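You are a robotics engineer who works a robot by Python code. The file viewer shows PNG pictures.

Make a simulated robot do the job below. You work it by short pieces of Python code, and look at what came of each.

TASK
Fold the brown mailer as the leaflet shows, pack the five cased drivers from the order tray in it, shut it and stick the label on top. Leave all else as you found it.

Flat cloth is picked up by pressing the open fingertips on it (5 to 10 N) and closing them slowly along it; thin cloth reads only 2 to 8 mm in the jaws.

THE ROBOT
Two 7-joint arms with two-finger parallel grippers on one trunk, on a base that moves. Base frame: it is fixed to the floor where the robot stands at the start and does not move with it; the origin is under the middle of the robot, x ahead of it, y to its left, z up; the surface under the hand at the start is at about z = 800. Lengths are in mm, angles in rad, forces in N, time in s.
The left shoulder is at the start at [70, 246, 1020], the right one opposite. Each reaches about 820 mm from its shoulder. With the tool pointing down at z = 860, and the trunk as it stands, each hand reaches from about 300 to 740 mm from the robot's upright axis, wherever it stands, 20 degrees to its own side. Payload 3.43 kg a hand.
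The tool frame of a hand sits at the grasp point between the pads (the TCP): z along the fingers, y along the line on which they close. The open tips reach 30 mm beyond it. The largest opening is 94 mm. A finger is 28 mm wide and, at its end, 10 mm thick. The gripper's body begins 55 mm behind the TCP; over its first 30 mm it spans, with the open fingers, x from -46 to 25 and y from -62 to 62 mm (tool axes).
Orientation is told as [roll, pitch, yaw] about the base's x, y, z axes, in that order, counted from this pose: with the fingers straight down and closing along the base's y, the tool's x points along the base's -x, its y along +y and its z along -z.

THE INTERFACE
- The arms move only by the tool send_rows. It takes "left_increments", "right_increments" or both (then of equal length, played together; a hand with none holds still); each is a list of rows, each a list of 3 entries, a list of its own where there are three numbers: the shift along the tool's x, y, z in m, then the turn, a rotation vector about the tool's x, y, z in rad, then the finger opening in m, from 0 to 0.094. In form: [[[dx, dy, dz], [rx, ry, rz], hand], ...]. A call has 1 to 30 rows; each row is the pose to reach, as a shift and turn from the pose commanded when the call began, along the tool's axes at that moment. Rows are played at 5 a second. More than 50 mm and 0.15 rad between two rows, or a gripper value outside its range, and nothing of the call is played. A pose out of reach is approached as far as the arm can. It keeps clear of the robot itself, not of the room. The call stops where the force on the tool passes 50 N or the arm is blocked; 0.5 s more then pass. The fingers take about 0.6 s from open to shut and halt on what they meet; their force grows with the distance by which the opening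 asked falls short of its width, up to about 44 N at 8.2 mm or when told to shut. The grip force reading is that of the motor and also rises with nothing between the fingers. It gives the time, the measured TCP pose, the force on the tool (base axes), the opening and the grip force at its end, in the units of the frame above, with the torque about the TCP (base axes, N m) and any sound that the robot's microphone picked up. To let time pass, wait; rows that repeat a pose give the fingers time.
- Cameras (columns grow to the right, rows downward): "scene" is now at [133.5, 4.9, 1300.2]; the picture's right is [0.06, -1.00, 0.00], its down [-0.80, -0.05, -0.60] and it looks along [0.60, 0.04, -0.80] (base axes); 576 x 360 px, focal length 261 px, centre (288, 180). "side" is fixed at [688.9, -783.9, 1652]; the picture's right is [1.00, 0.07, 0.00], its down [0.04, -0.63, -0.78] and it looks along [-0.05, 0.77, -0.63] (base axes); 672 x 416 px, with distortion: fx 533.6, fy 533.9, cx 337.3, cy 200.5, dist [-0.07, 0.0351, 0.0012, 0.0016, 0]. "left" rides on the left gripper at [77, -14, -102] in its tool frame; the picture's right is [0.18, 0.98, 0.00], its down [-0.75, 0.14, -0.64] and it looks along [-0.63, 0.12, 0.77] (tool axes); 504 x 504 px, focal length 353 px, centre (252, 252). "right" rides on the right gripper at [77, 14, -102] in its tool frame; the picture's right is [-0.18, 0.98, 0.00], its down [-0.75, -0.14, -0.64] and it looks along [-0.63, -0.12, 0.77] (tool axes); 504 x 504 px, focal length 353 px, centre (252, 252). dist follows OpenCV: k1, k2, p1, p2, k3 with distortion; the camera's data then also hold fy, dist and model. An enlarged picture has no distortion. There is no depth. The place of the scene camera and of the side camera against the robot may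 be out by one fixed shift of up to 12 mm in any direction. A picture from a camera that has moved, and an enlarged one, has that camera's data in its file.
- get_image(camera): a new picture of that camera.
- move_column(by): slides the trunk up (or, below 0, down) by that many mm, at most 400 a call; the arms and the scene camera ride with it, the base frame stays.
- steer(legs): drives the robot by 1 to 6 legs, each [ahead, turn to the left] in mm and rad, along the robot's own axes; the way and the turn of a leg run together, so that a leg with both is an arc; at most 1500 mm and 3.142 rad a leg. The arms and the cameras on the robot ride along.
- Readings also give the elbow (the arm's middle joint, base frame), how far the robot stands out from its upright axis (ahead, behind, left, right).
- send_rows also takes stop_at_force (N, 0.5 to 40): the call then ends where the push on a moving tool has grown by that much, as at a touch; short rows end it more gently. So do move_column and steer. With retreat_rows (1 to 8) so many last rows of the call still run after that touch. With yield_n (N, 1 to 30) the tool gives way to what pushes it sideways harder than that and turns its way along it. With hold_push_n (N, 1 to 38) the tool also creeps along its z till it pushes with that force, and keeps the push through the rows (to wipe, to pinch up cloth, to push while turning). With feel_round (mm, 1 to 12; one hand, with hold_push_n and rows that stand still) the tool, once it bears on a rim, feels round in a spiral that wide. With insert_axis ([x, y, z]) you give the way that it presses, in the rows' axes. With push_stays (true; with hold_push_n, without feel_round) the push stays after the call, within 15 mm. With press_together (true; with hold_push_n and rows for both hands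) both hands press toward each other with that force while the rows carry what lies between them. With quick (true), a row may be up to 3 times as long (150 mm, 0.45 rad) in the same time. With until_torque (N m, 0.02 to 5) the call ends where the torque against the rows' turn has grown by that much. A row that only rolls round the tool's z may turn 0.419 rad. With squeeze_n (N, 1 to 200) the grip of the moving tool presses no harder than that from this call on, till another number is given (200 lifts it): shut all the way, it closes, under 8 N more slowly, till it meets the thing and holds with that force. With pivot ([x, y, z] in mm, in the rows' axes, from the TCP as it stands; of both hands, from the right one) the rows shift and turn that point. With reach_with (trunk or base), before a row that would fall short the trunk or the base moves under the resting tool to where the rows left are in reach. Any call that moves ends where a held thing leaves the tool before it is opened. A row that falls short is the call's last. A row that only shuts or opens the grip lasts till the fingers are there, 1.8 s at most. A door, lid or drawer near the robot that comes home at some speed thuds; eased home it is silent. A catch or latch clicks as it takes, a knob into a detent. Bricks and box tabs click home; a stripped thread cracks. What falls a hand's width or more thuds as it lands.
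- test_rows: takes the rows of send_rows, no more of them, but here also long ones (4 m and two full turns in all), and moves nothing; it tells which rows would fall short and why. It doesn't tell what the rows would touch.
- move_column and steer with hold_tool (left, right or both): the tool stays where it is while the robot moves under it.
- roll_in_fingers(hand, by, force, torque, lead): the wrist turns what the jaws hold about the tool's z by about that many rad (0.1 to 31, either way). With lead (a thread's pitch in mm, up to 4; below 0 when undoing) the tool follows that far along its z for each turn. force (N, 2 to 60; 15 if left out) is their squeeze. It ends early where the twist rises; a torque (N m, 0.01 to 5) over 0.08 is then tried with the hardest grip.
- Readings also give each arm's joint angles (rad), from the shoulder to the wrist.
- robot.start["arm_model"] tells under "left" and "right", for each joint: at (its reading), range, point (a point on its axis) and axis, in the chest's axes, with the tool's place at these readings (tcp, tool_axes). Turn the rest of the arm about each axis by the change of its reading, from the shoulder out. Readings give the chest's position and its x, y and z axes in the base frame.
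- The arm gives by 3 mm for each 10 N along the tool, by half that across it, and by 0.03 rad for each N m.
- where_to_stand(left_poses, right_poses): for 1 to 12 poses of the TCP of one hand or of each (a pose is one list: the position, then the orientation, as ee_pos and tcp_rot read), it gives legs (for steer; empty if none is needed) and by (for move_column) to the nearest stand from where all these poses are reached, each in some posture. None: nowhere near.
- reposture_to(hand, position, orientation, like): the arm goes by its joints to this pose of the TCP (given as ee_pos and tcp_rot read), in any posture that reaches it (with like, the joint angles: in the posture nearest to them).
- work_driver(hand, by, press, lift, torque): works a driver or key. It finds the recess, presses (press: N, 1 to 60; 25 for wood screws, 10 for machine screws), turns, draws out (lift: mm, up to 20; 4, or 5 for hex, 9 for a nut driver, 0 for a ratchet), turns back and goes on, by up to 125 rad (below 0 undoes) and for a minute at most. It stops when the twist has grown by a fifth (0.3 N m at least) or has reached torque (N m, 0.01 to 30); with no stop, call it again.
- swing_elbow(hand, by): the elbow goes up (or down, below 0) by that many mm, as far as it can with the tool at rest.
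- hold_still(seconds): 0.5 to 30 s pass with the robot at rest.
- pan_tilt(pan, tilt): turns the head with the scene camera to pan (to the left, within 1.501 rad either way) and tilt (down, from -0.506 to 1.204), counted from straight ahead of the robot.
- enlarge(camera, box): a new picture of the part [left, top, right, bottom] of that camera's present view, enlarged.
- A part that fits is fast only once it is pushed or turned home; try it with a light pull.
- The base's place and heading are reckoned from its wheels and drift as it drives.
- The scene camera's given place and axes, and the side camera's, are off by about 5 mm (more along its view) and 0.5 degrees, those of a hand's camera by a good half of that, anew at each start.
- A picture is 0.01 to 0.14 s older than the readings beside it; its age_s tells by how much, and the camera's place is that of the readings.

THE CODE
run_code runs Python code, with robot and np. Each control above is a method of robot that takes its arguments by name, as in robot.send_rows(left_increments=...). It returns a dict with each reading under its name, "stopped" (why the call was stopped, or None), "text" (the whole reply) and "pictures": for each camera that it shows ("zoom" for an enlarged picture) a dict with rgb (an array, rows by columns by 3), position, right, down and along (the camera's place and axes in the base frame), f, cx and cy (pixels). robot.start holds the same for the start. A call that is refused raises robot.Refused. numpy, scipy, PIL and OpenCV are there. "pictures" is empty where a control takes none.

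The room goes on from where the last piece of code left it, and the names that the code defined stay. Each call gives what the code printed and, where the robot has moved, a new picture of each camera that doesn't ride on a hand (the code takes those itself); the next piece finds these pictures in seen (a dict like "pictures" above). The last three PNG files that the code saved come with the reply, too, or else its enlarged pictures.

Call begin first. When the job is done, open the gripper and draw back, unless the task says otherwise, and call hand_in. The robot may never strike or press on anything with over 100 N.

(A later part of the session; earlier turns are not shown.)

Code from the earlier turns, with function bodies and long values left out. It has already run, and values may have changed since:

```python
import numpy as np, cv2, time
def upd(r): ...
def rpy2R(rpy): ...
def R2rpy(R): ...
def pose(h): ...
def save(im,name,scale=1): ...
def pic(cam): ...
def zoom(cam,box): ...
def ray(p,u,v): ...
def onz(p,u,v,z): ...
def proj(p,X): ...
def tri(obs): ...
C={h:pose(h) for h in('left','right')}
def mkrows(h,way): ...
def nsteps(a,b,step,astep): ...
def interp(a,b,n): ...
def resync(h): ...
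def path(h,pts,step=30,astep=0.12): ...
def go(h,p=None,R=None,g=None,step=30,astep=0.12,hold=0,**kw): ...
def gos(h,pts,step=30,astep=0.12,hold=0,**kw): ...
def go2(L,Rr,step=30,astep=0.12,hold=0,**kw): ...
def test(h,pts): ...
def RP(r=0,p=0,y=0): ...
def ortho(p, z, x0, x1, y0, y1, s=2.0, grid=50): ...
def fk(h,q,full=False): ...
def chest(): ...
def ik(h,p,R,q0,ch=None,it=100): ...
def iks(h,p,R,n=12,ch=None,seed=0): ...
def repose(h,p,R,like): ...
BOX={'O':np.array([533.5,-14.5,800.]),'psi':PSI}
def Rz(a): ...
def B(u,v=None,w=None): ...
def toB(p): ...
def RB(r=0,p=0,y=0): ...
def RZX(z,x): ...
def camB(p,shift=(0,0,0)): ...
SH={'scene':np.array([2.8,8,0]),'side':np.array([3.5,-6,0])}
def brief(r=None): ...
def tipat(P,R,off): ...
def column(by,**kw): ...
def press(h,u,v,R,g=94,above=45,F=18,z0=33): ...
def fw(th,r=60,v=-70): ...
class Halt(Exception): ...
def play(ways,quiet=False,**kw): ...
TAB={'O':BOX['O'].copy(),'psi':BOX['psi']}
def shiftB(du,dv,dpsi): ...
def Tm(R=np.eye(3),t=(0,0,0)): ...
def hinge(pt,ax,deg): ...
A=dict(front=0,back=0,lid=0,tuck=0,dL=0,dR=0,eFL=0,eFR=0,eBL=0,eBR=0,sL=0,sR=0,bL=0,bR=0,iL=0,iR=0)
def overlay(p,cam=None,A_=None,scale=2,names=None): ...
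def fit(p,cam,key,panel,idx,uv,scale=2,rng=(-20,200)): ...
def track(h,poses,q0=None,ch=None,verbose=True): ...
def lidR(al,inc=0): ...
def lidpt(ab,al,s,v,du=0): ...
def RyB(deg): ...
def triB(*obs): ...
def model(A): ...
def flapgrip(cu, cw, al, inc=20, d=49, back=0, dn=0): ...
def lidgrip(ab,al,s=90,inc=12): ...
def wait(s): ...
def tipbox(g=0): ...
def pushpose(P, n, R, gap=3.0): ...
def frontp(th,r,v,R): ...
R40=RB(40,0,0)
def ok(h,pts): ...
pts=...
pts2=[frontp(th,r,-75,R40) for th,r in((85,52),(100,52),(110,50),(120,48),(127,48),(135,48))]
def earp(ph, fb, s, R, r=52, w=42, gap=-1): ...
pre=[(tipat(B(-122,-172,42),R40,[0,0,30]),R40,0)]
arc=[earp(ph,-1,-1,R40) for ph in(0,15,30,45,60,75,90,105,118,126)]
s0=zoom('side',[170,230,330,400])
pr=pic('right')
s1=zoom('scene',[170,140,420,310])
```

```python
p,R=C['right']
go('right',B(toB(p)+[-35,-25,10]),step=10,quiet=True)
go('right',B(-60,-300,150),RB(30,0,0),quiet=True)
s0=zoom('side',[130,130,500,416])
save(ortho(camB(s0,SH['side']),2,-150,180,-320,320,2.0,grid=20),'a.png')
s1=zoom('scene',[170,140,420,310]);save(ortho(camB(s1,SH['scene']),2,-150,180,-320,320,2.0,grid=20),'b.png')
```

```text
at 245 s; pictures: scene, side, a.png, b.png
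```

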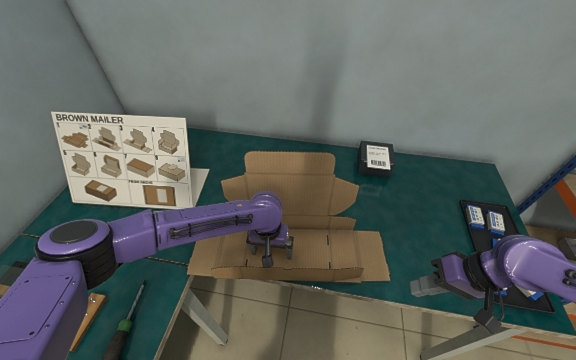

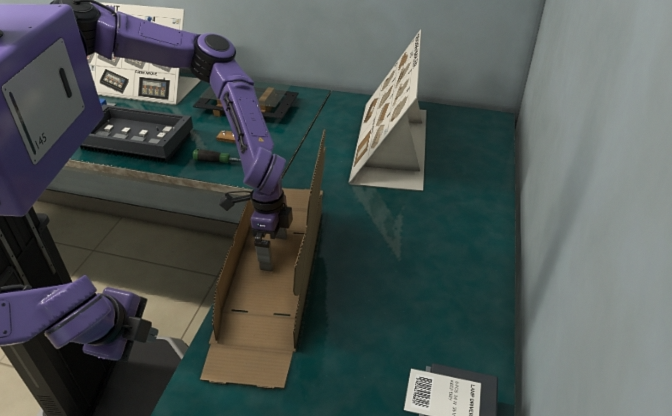

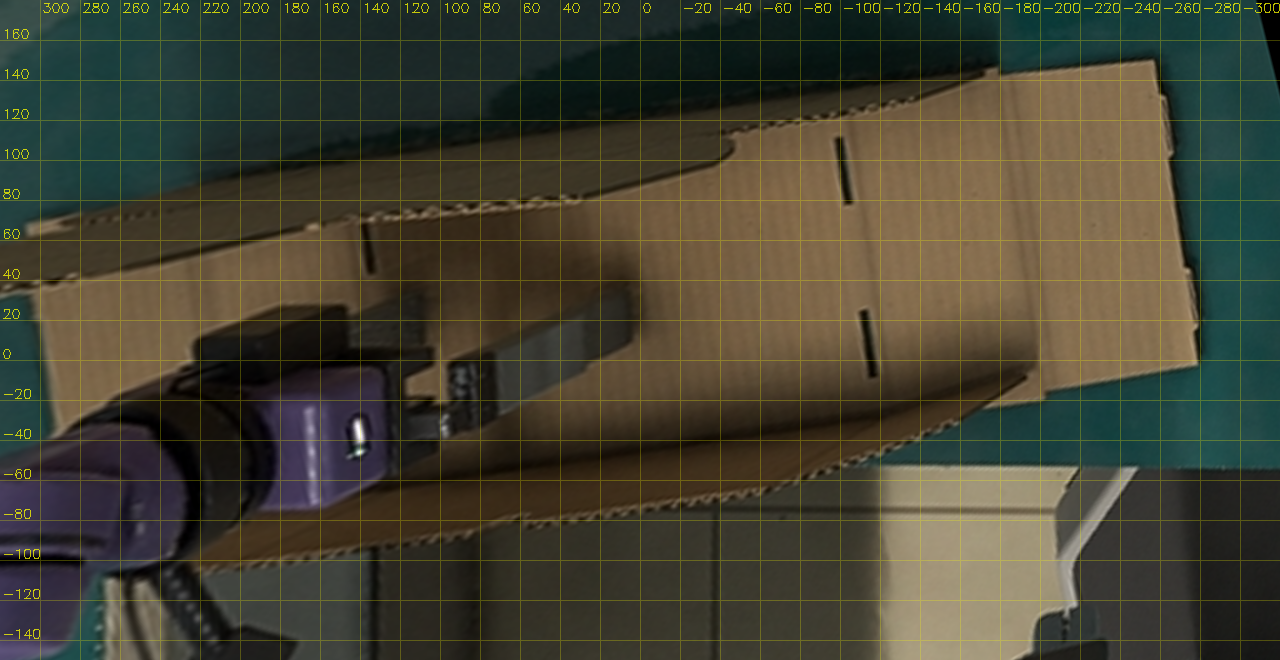

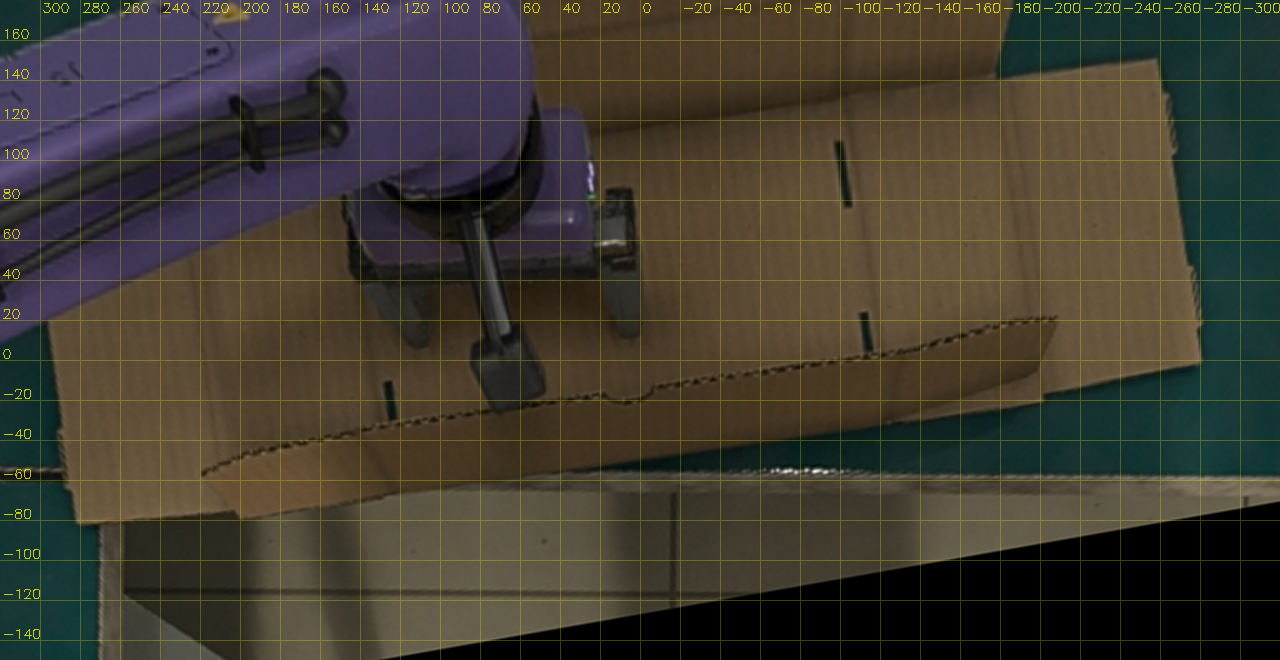

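```python
shiftB(34.5,12.1,8.0)
s0=zoom('side',[150,120,400,400]);save(overlay(s0,'side',{**A,'eFR':9}),'a.png')
save(overlay(s1,'scene',{**A,'eFR':9}),'b.png');brief()
```

```text
L box=[-4.8 48.4 35. ] rpyB=[-1.4 -1.3 -6. ] F=[0.8 0.3 0. ] w=93.9 gf=0.1
R box=[-140.2 -298.7  153. ] rpyB=[30.1 -0.5 -8.2] F=[-0.4 -0.1 -0.1] w=0.0 gf=0.1
at 245 s; pictures: a.png, b.png
```

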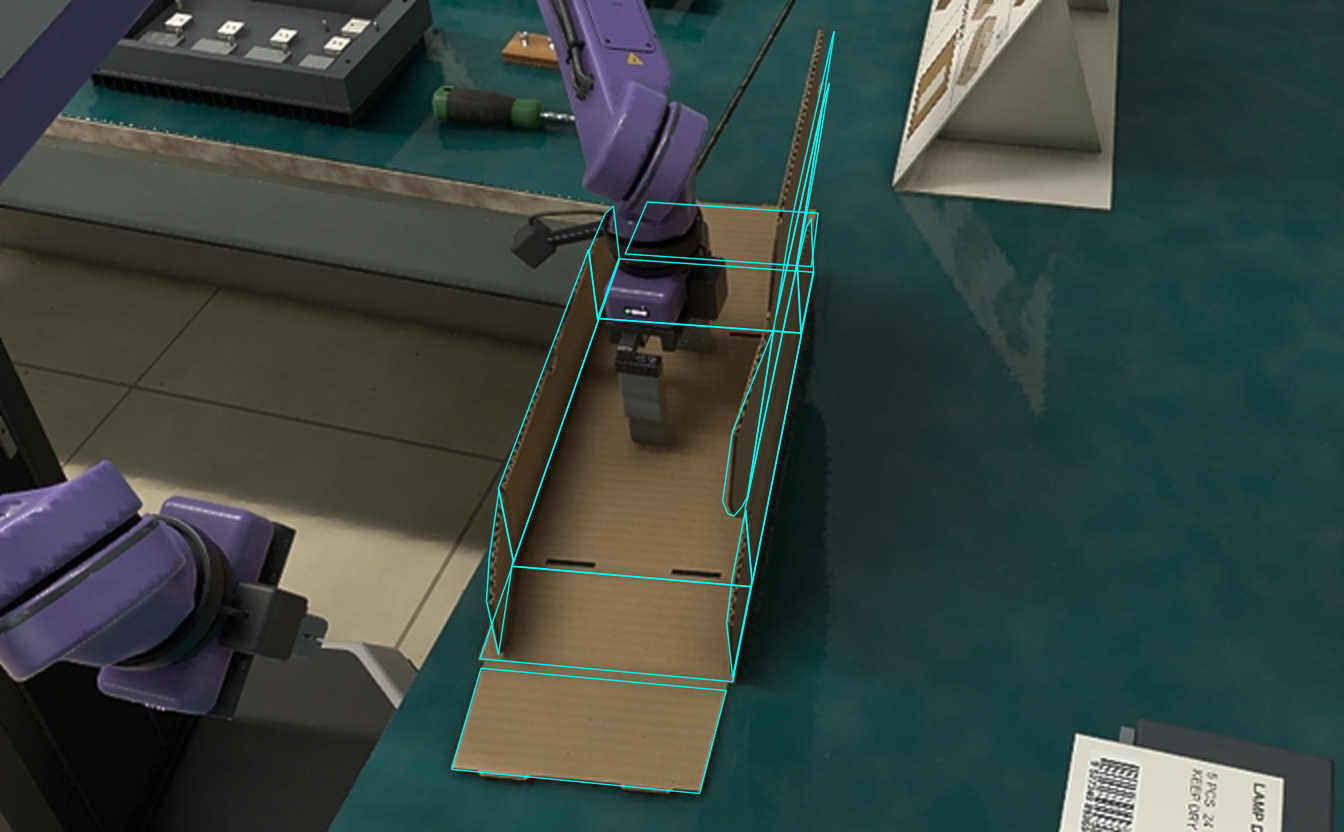

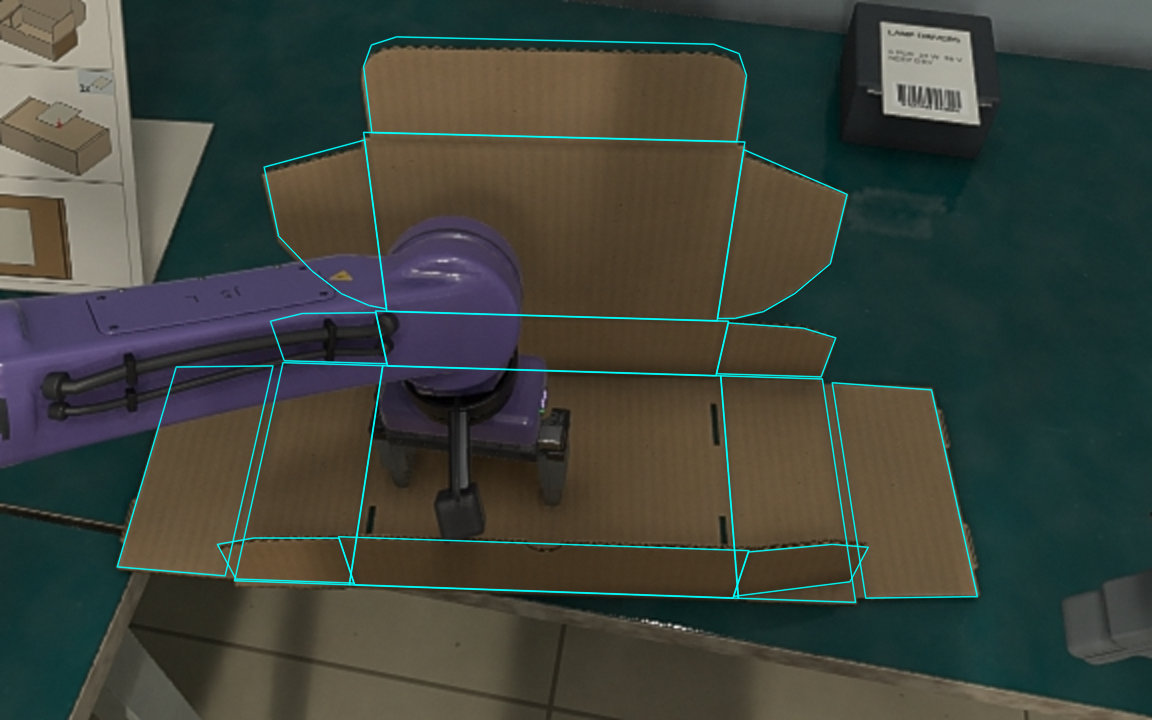

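```python
A.update(front=92,back=90,lid=-7,dR=8,eFR=9)
def hold(h,u,v,R=None,depth=23):
    R=RB() if R is None else R
    p=toB(C[h][0])
    if p[2]<55: go(h,B(p[0],p[1],55),step=10,quiet=True)
    go(h,B(u,v,55),R,step=15,quiet=True)
    go(h,B(u,v,40),step=8,quiet=True)
    go(h,B(u,v,depth),step=4,hold=2)
def guarded(h,pts,F=6,step=7,hold=0,quiet=False,**kw):
    r=gos(h,pts,step=step,hold=hold,stop_at_force=F,quiet=quiet,**kw)
    if r['stopped']: raise Halt()
hold('left',10,45)
R50=RB(50,0,0)
pre=[(tipat(B(-120,-215,50),R50,[0,0,30]),R50,0),(tipat(B(-112,-187,19),R50,[0,0,30]),R50,0)]
arc=[earp(ph,-1,-1,R50,r=62,w=19) for ph in(5,15,30,45,60)]
ok('right',pre+arc)
gos('right',pre,step=15,quiet=True)
guarded('right',arc,hold=2)
s0=zoom('side',[150,200,350,400]);save(overlay(s0,'side',{**A,'eFR':60}),'b.png')
pr=pic('right');save(overlay(pr,None,{**A,'eFR':60}),'c.png')
```

```text
L box=[ 8.2 42.8 33.1] rpyB=[ 0.  -0.5 -0.4] F=[-1.3  1.9 20.3] w=93.8 gf=0.0
R box=[-143.8 -299.1  152.3] rpyB=[30.1 -0.6 -8.3] F=[ 0.1 -0.1  0.5] w=0.0 gf=0.0
  >> stops so far: 1, the hardest at 52 N
L box=[ 8.2 42.7 33.1] rpyB=[-0.1 -0.5 -0.6] F=[-1.2  1.7 18.1] w=93.8 gf=0.0
R box=[ -38.8 -191.8   40. ] rpyB=[50.1 -0.4 -0.4] F=[-1.5  0.2 -0.2] w=0.0 gf=0.1
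  >> stops so far: 1, the hardest at 52 N
at 257 s; pictures: scene, side, b.png, c.png
```

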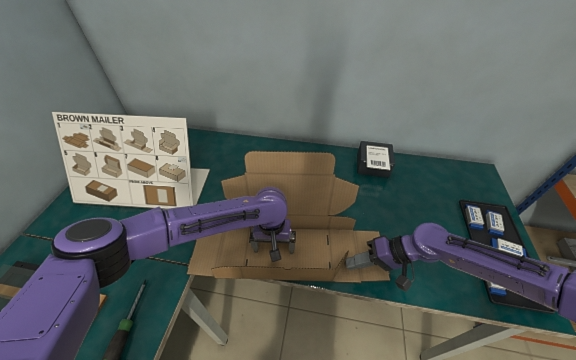

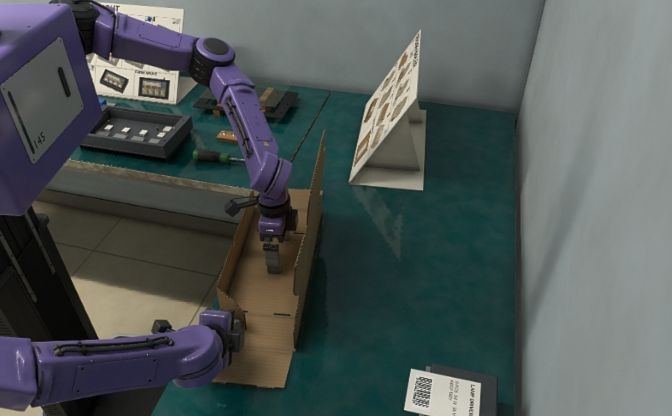

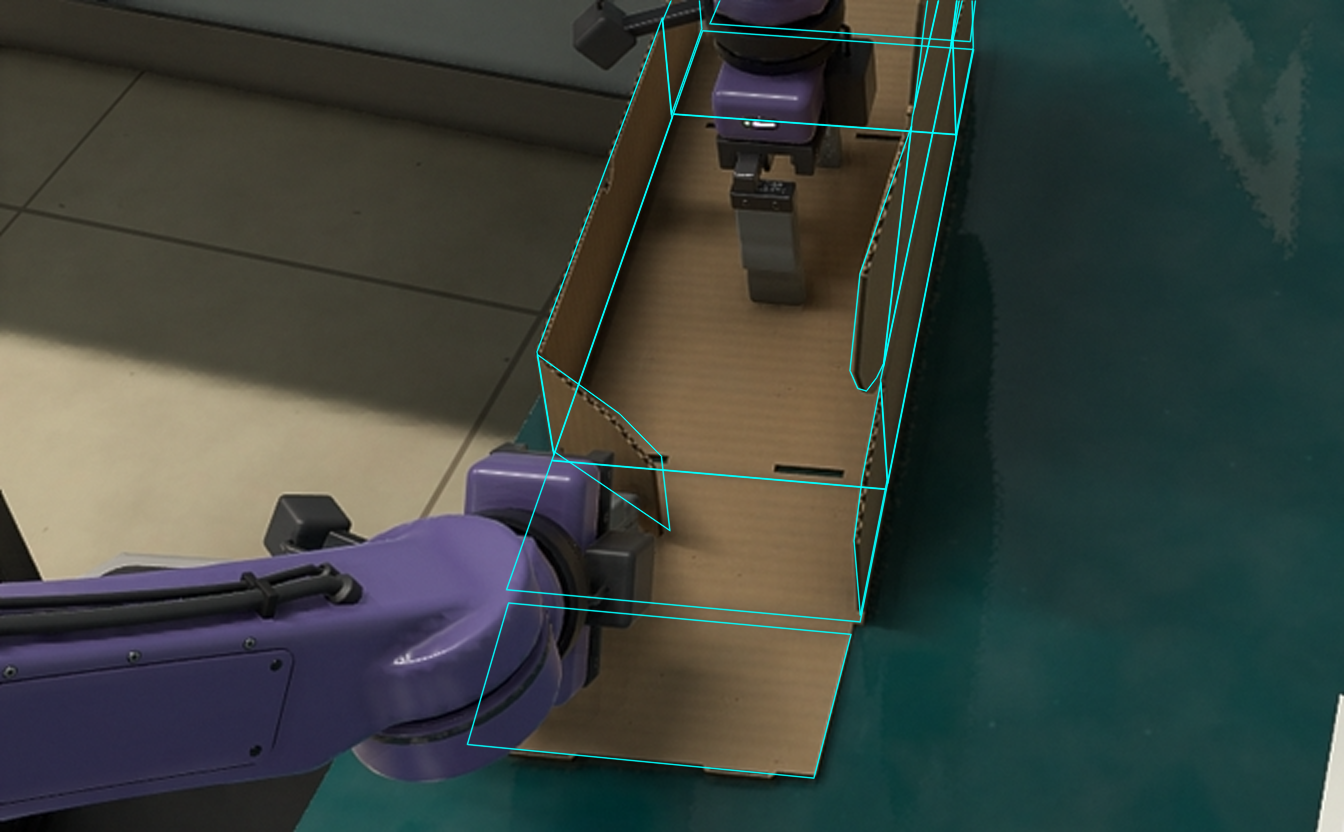

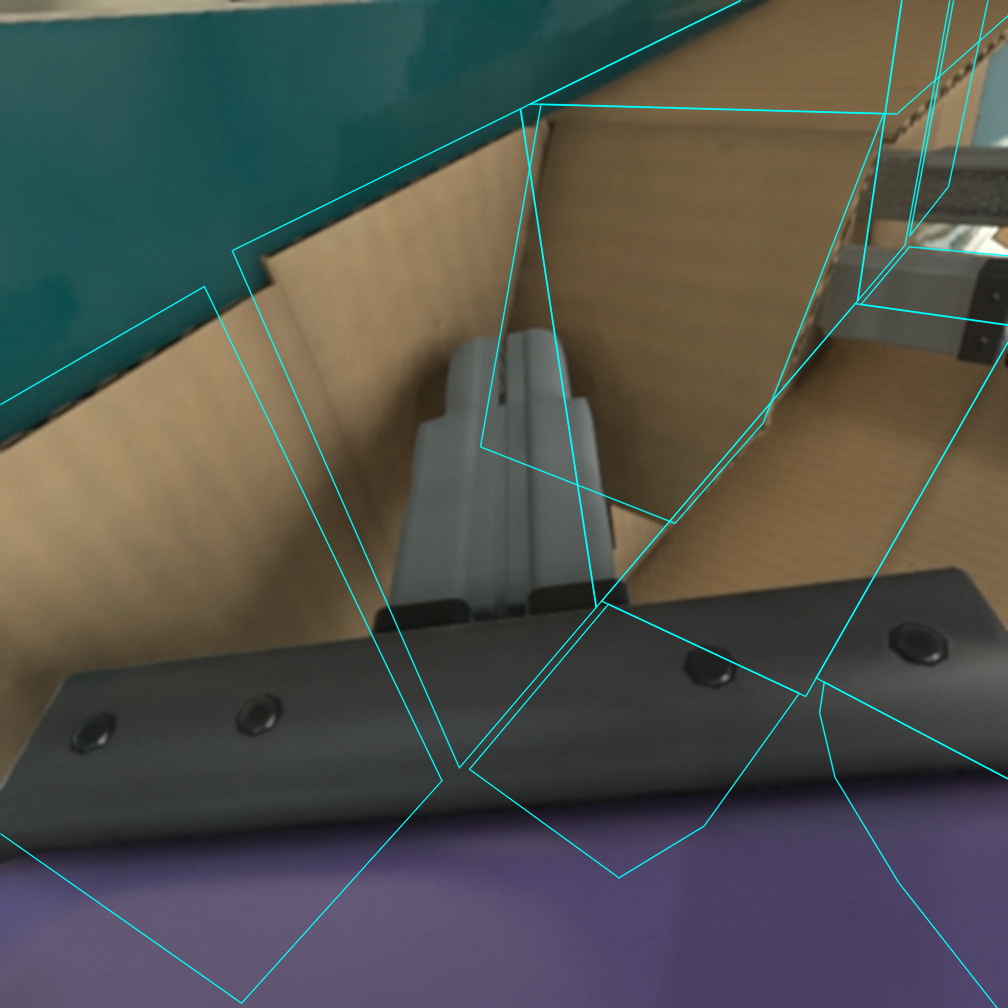

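```python
arc=[earp(ph,-1,-1,R50,r=60,w=19) for ph in(75,90,105,118,129)]
ok('right',arc)
guarded('right',arc,hold=3)
s0=zoom('side',[150,200,350,400]);save(overlay(s0,'side',{**A,'eFR':125}),'b.png')
gos('right',[earp(ph,-1,-1,R50,r=60,w=19) for ph in(110,95,80)]+[(tipat(B(-10,-215,40),R50,[0,0,30]),R50,0),(tipat(B(60,-260,50),R50,[0,0,30]),R50,0)],step=10,hold=1)
s1=zoom('scene',[250,190,400,300]);save(overlay(s1,'scene',{**A,'eFR':90}),'a.png')
```

```text
L box=[ 8.3 42.7 33.1] rpyB=[-0.1 -0.5 -0.6] F=[-1.4  2.  18.5] w=93.8 gf=0.0
R box=[ -32.6 -123.1   40. ] rpyB=[50.1 -0.5 -0.5] F=[-0.9 -2.1 -0.8] w=0.0 gf=0.0
  >> stops so far: 1, the hardest at 52 N
L box=[ 8.3 42.7 33.1] rpyB=[-0.1 -0.4 -0.6] F=[-0.9  1.1 18. ] w=93.8 gf=0.1
R box=[  53.4 -288.1   71.6] rpyB=[50.  -0.5 -0.5] F=[1.1 0.2 0.8] w=0.0 gf=0.1
  >> stops so far: 1, the hardest at 52 N
at 266 s; pictures: scene, side, b.png, a.png
```

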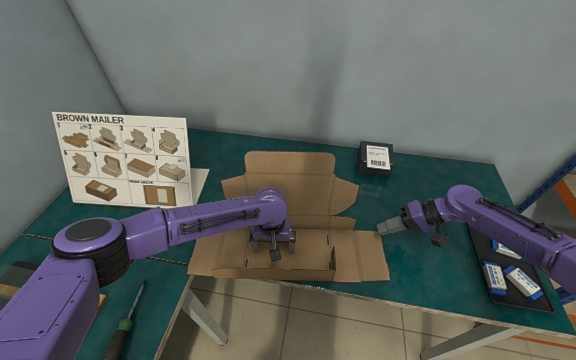

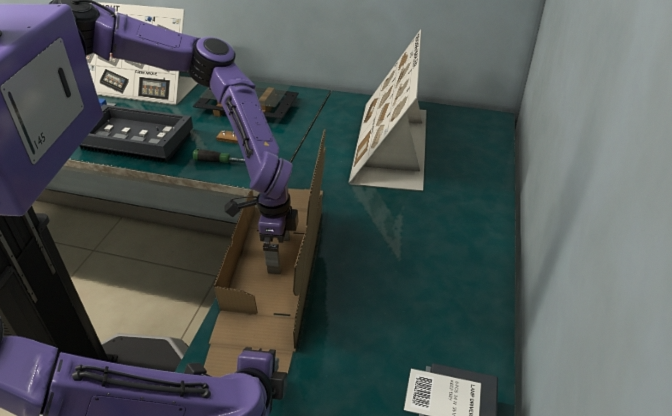

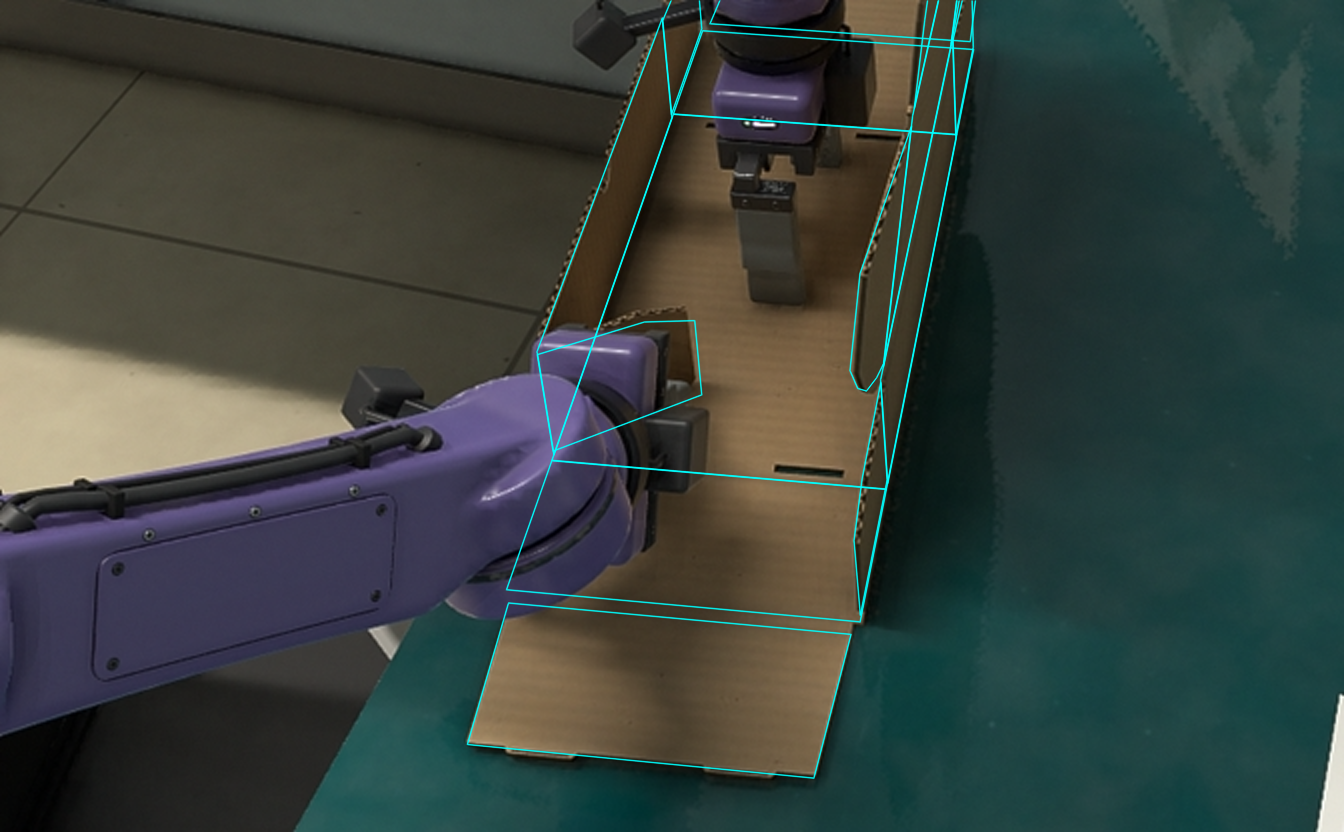

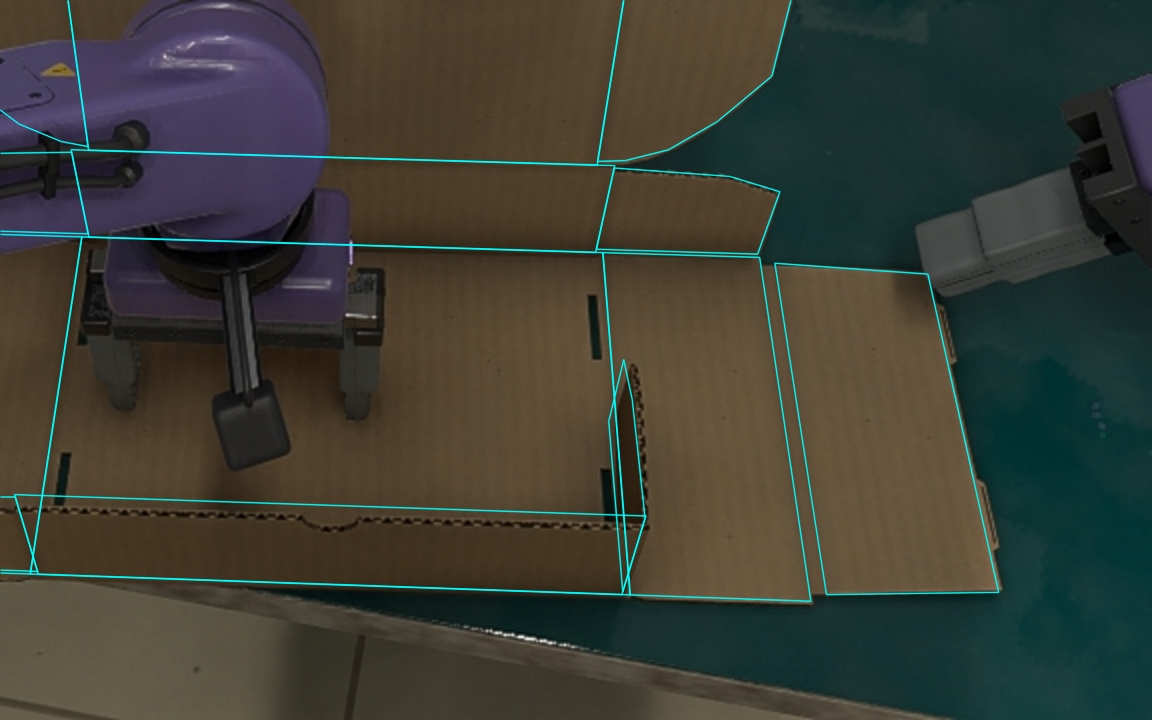

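```python
A.update(front=90,eFR=86.5)
pre=[(tipat(B(115,-240,35),R50,[0,0,30]),R50,0),(tipat(B(112,-187,19),R50,[0,0,30]),R50,0)]
def Ry_(ph,s=-1): return RB(-50*s,0,s*max(0,ph-85)*0.55)
arc=[earp(ph,1,-1,Ry_(ph),r=62 if ph<70 else 60,w=19) for ph in(-3,15,30,45,60,75,90,105,118,129)]
ok('right',pre+arc)
gos('right',pre,step=15,quiet=True)
guarded('right',arc,hold=3)
s0=zoom('side',[150,200,350,400]);save(overlay(s0,'side',{**A,'eBR':130}),'b.png')
gos('right',[earp(ph,1,-1,Ry_(ph),r=60,w=19) for ph in(110,95,80)]+[(tipat(B(10,-180,25),R50,[0,0,30]),R50,0),(tipat(B(-23,-160,19),R50,[0,0,30]),R50,0)],step=10,hold=1,quiet=True)
arc=[earp(ph,-1,-1,R50,r=60,w=19) for ph in(90,105,118,129,133)]
guarded('right',arc,hold=3)
gos('right',[earp(ph,-1,-1,R50,r=60,w=19) for ph in(110,95,80)]+[(tipat(B(-10,-215,40),R50,[0,0,30]),R50,0),(tipat(B(0,-270,70),R50,[0,0,30]),R50,0)],step=10,hold=1,quiet=True)
s1=zoom('scene',[250,190,400,300]);save(overlay(s1,'scene',{**A,'eFR':90,'eBR':90}),'a.png')
```

```text
L box=[ 8.3 42.7 33.1] rpyB=[-0.1 -0.5 -0.6] F=[-2.   2.3 18.2] w=93.8 gf=0.1
R box=[  19.9 -119.1   41. ] rpyB=[ 49.9  -0.3 -24.5] F=[-0.2 -1.  -0.2] w=0.0 gf=0.0
  >> stops so far: 1, the hardest at 52 N
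L box=[ 8.3 42.7 33.1] rpyB=[-0.1 -0.5 -0.6] F=[-1.   1.6 19.3] w=93.8 gf=0.1
R box=[ -34.2 -118.7   39.5] rpyB=[50.1 -0.4 -0.2] F=[-0.  -1.9  0.5] w=0.0 gf=0.1
  >> stops so far: 1, the hardest at 52 N
at 288 s; pictures: scene, side, b.png, a.png
```

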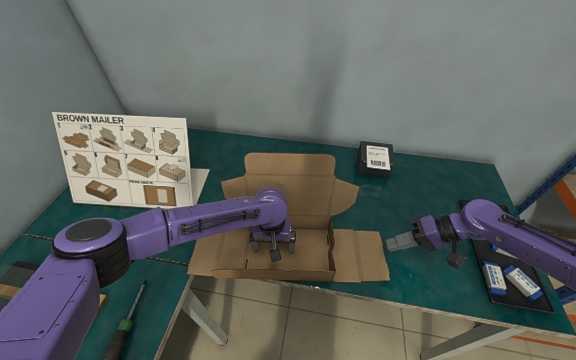

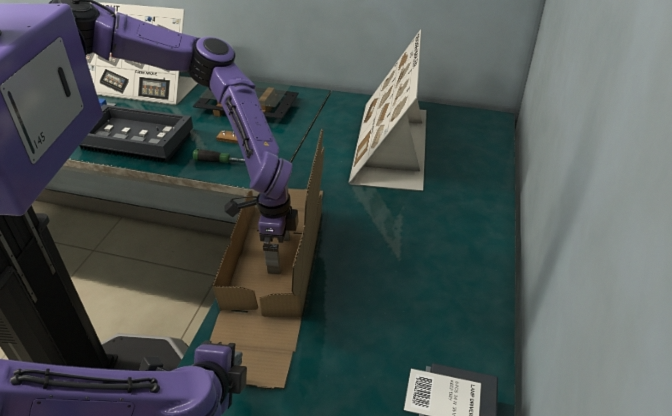

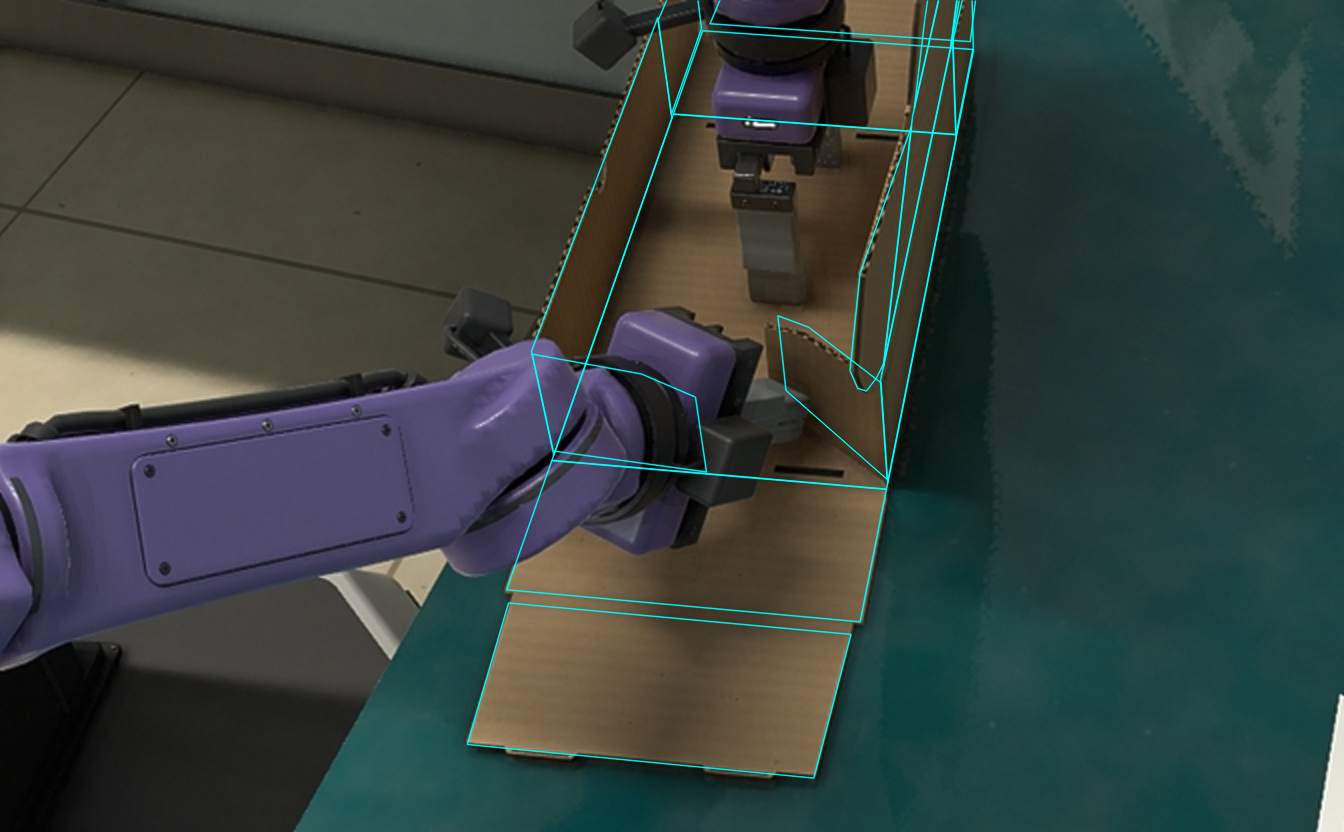

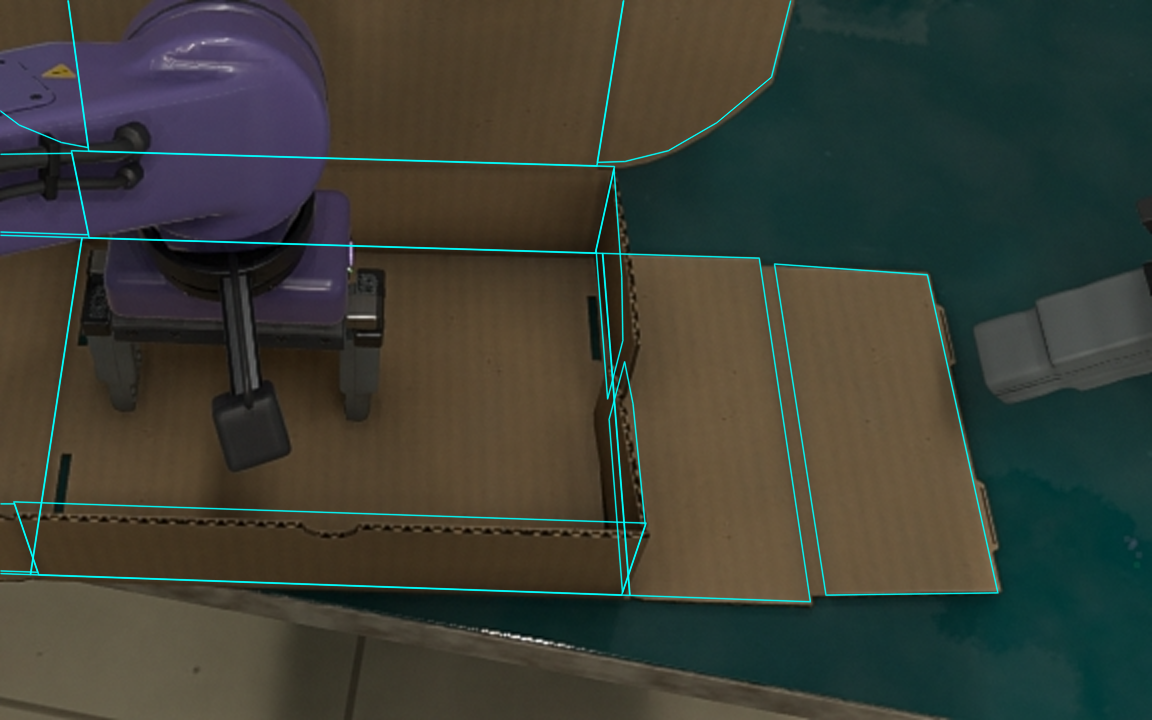

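```python
gos('right',[(tipat(B(15,-170,19),R50,[0,0,30]),R50,0)],step=15,quiet=True)
arc=[earp(ph,1,-1,Ry_(ph),r=60,w=19) for ph in(85,105,118,129,135)]
guarded('right',arc,hold=3)
gos('right',[earp(ph,1,-1,Ry_(ph),r=60,w=19) for ph in(110,95,80)]+[(tipat(B(10,-215,40),R50,[0,0,30]),R50,0),(tipat(B(0,-290,100),R50,[0,0,30]),R50,0)],step=12,hold=1,quiet=True)
s1=zoom('scene',[250,190,400,300]);save(overlay(s1,'scene',{**A,'eFR':90,'eBR':90}),'a.png')
def T_(u,v,w): return TAB['O']+Rz(TAB['psi'])@np.array([u,v,w],float)
def toT(p): return (np.array(p)-TAB['O'])@Rz(TAB['psi'])
print(toT(BOX['O']),np.degrees(BOX['psi']-TAB['psi']))
def drag(h,newO,newpsi,step=5):
    p,R=C[h];pb=toB(p);Rb=Rz(-BOX['psi'])@R
    BOX['O']=np.array(newO,float);BOX['psi']=newpsi
    return go(h,B(pb),Rz(BOX['psi'])@Rb,step=step,astep=0.02,hold=2)
go('left',B(10,45,26),step=3,hold=1)
drag('left',T_(-79,-25,0),TAB['psi'])
s0=zoom('side',[130,130,500,416]);save(overlay(s0,'side',{**A,'eFR':93,'eBR':90}),'b.png')
```

```text
L box=[ 8.3 42.6 33.1] rpyB=[-0.1 -0.5 -0.6] F=[-0.   1.2 17.6] w=93.8 gf=0.0
R box=[  21.1 -111.6   42.3] rpyB=[ 50.4  -0.5 -27.8] F=[-1.2 -0.4  0.6] w=0.0 gf=0.1
  >> stops so far: 1, the hardest at 52 N
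[-42.1  13.7   0. ] 8.55
L box=[ 8.4 42.7 33.1] rpyB=[-0.1 -0.4 -0.6] F=[-1.6  0.8 13. ] w=93.8 gf=0.0
R box=[  -4.  -318.4  119.1] rpyB=[50.  -0.5 -0.6] F=[ 1.  -0.1  0.2] w=0.0 gf=0.0
  >> stops so far: 1, the hardest at 52 N
L box=[12.8 46.  33.1] rpyB=[-0.  -0.8 -0.4] F=[ 7.3  6.  15.7] w=93.8 gf=0.1
R box=[  80.3 -275.6  119.6] rpyB=[50.1 -0.3  8. ] F=[ 0.1  0.3 -0.3] w=0.0 gf=0.2
  >> stops so far: 1, the hardest at 52 N
at 303 s; pictures: scene, side, a.png, b.png
```

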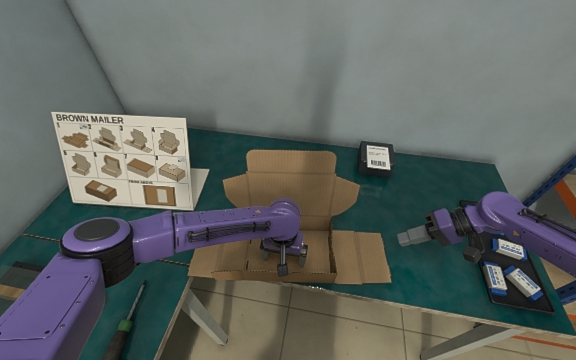

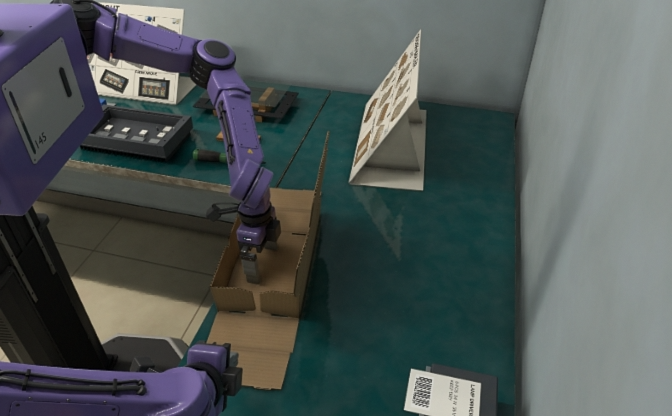

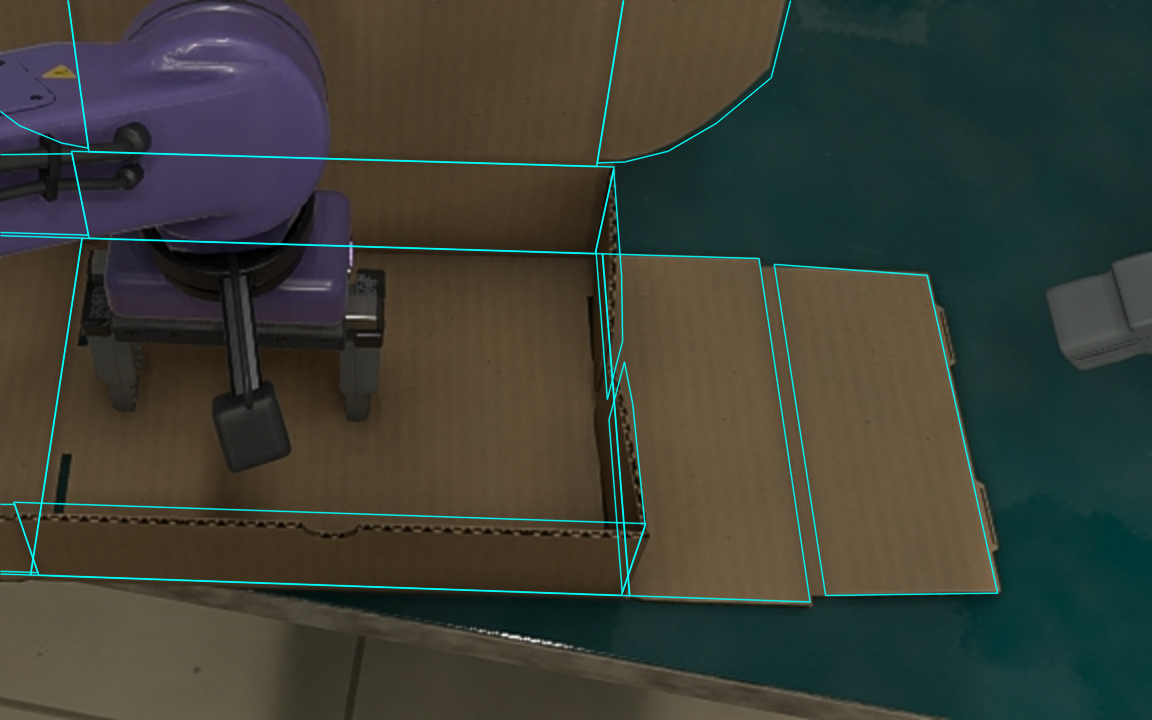

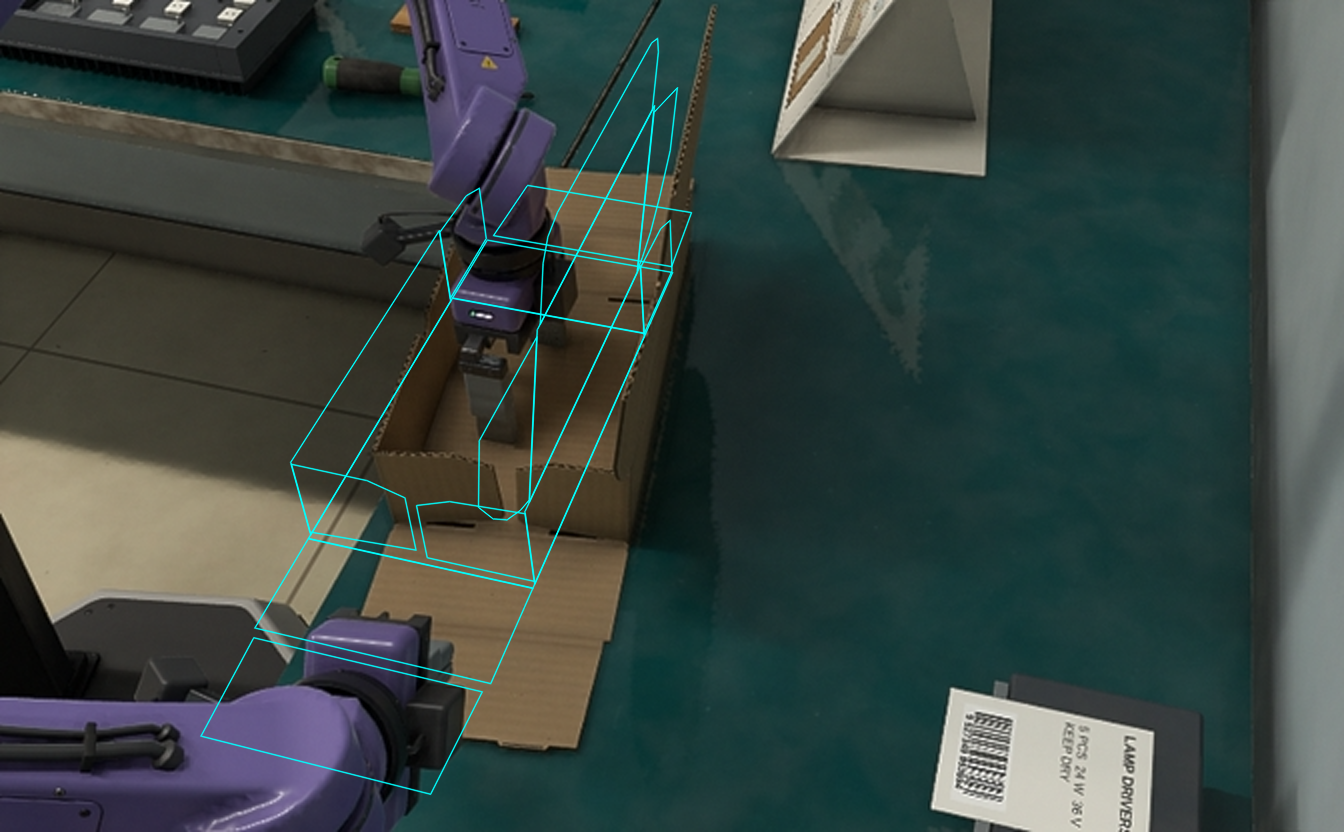

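```python
p=toB(C['left'][0]);go('left',B(p[0],p[1],60),step=8,quiet=True)
go('left',B(p[0],p[1]+40,160),step=20,quiet=True)
BOX['O']=T_(-42.1,13.7,0);BOX['psi']=TAB['psi']+np.radians(8.55)
A.update(front=87,eFR=93.5,eBR=95,back=89)
def look(names=None):
    s0=zoom('side',[130,130,500,416]);s1=zoom('scene',[170,140,420,310])
    save(ortho(camB(s0,SH['side']),2,-130,130,-320,320,2.0,grid=20),'a.png')
    save(ortho(camB(s1,SH['scene']),2,-130,130,-320,320,2.0,grid=20),'b.png')
    return s0,s1
s0,s1=look()
```

```text
at 306 s; pictures: scene, side, a.png, b.png
```

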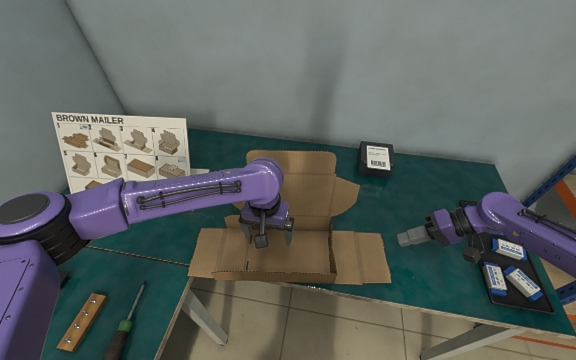

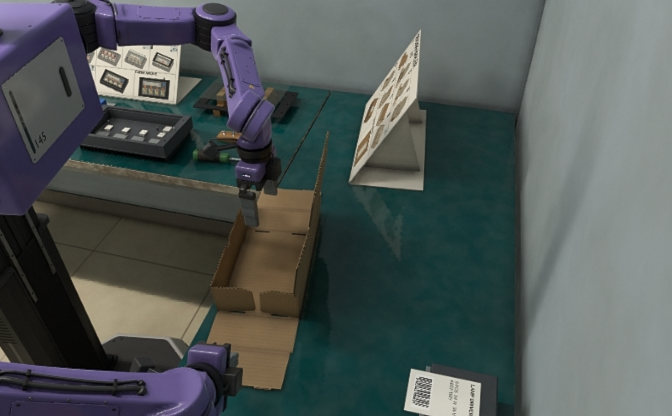

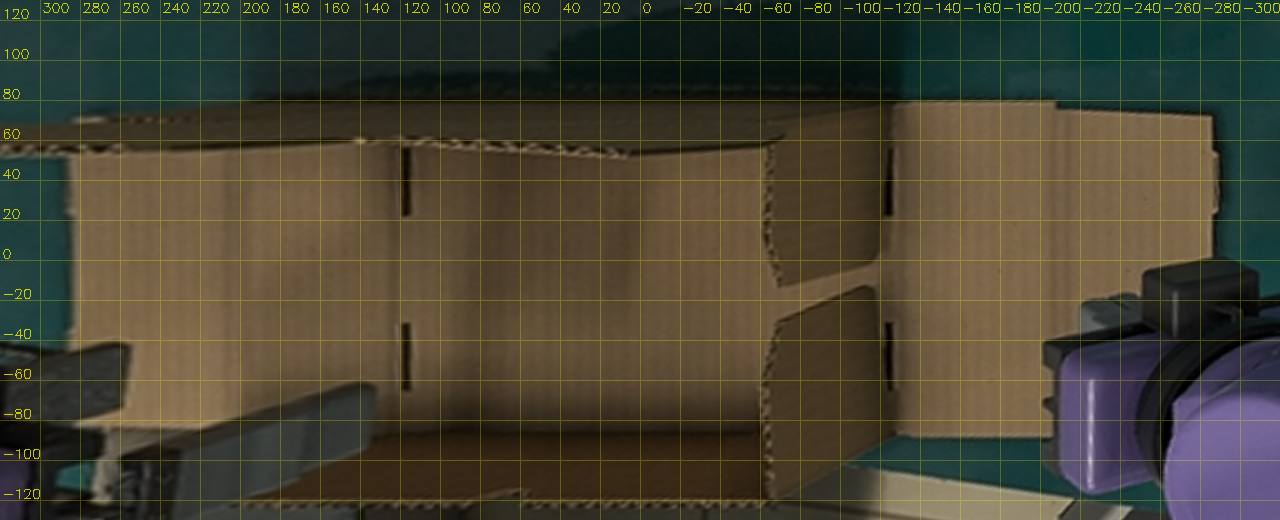

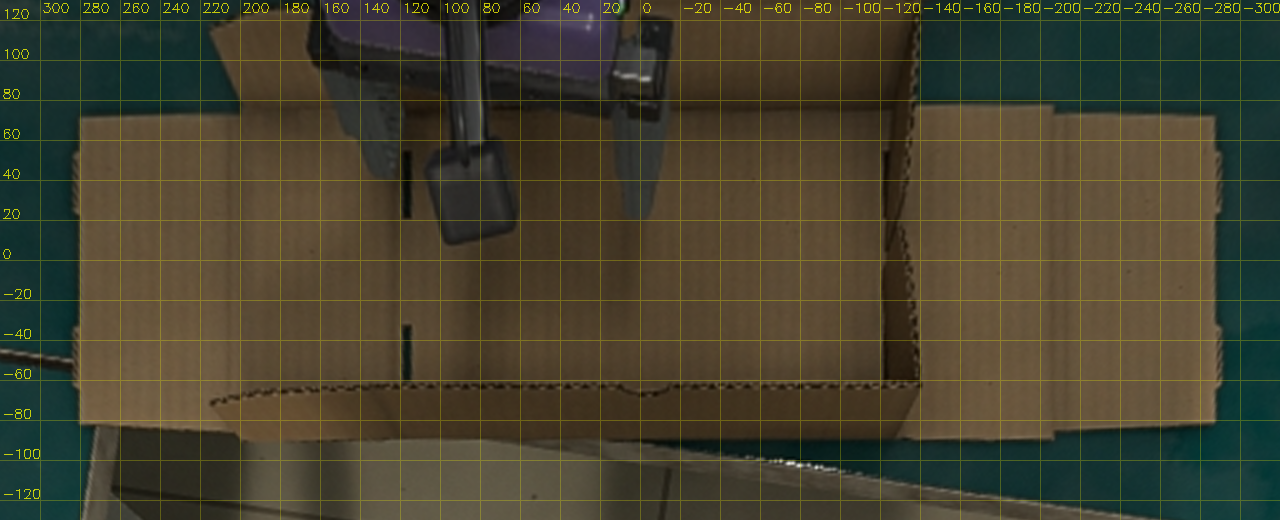

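```python
shiftB(-4.3,-3.2,0)
pts=[(B(-60,40,160),RB(0,0,-45),34),(B(-84,25,140),RB(0,0,-90),34)]
ok('left',pts+[(B(-84,25,68),)])
gos('left',pts,quiet=True)
guarded('left',[(B(-84,25,68),)],F=5,step=12,quiet=True)
go('left',g=0,hold=4)
go('left',B(-84,25,70),step=2,quiet=True)
drag('left',T_(-80,-25,0),TAB['psi'])
go('left',B(-84,25,68),step=2,quiet=True)
go('left',g=34,hold=3,quiet=True)
go('left',B(-84,25,150),step=15,quiet=True)
go('left',B(-50,200,170),RB(-20,0,-20),0,quiet=True)
s0,s1=look()
```

```text
L box=[-85.7  23.9  68.6] rpyB=[  0.5  -0.3 -90.3] F=[1.  0.4 3.2] w=6.6 gf=43.8
R box=[   2.7 -313.9  118.9] rpyB=[50.1 -0.3 -0.5] F=[-0.2  0.3  0.7] w=0.0 gf=0.1
  >> stops so far: 1, the hardest at 52 N
L box=[-84.9  24.9  69.5] rpyB=[  0.3   0.2 -90.5] F=[-0.   0.7 -0.4] w=6.6 gf=43.9
R box=[  83.5 -275.1  118.9] rpyB=[50.1 -0.3  8. ] F=[ 0.2 -0.5  0. ] w=0.0 gf=0.0
  >> stops so far: 1, the hardest at 52 N
at 323 s; pictures: scene, side, a.png, b.png
```

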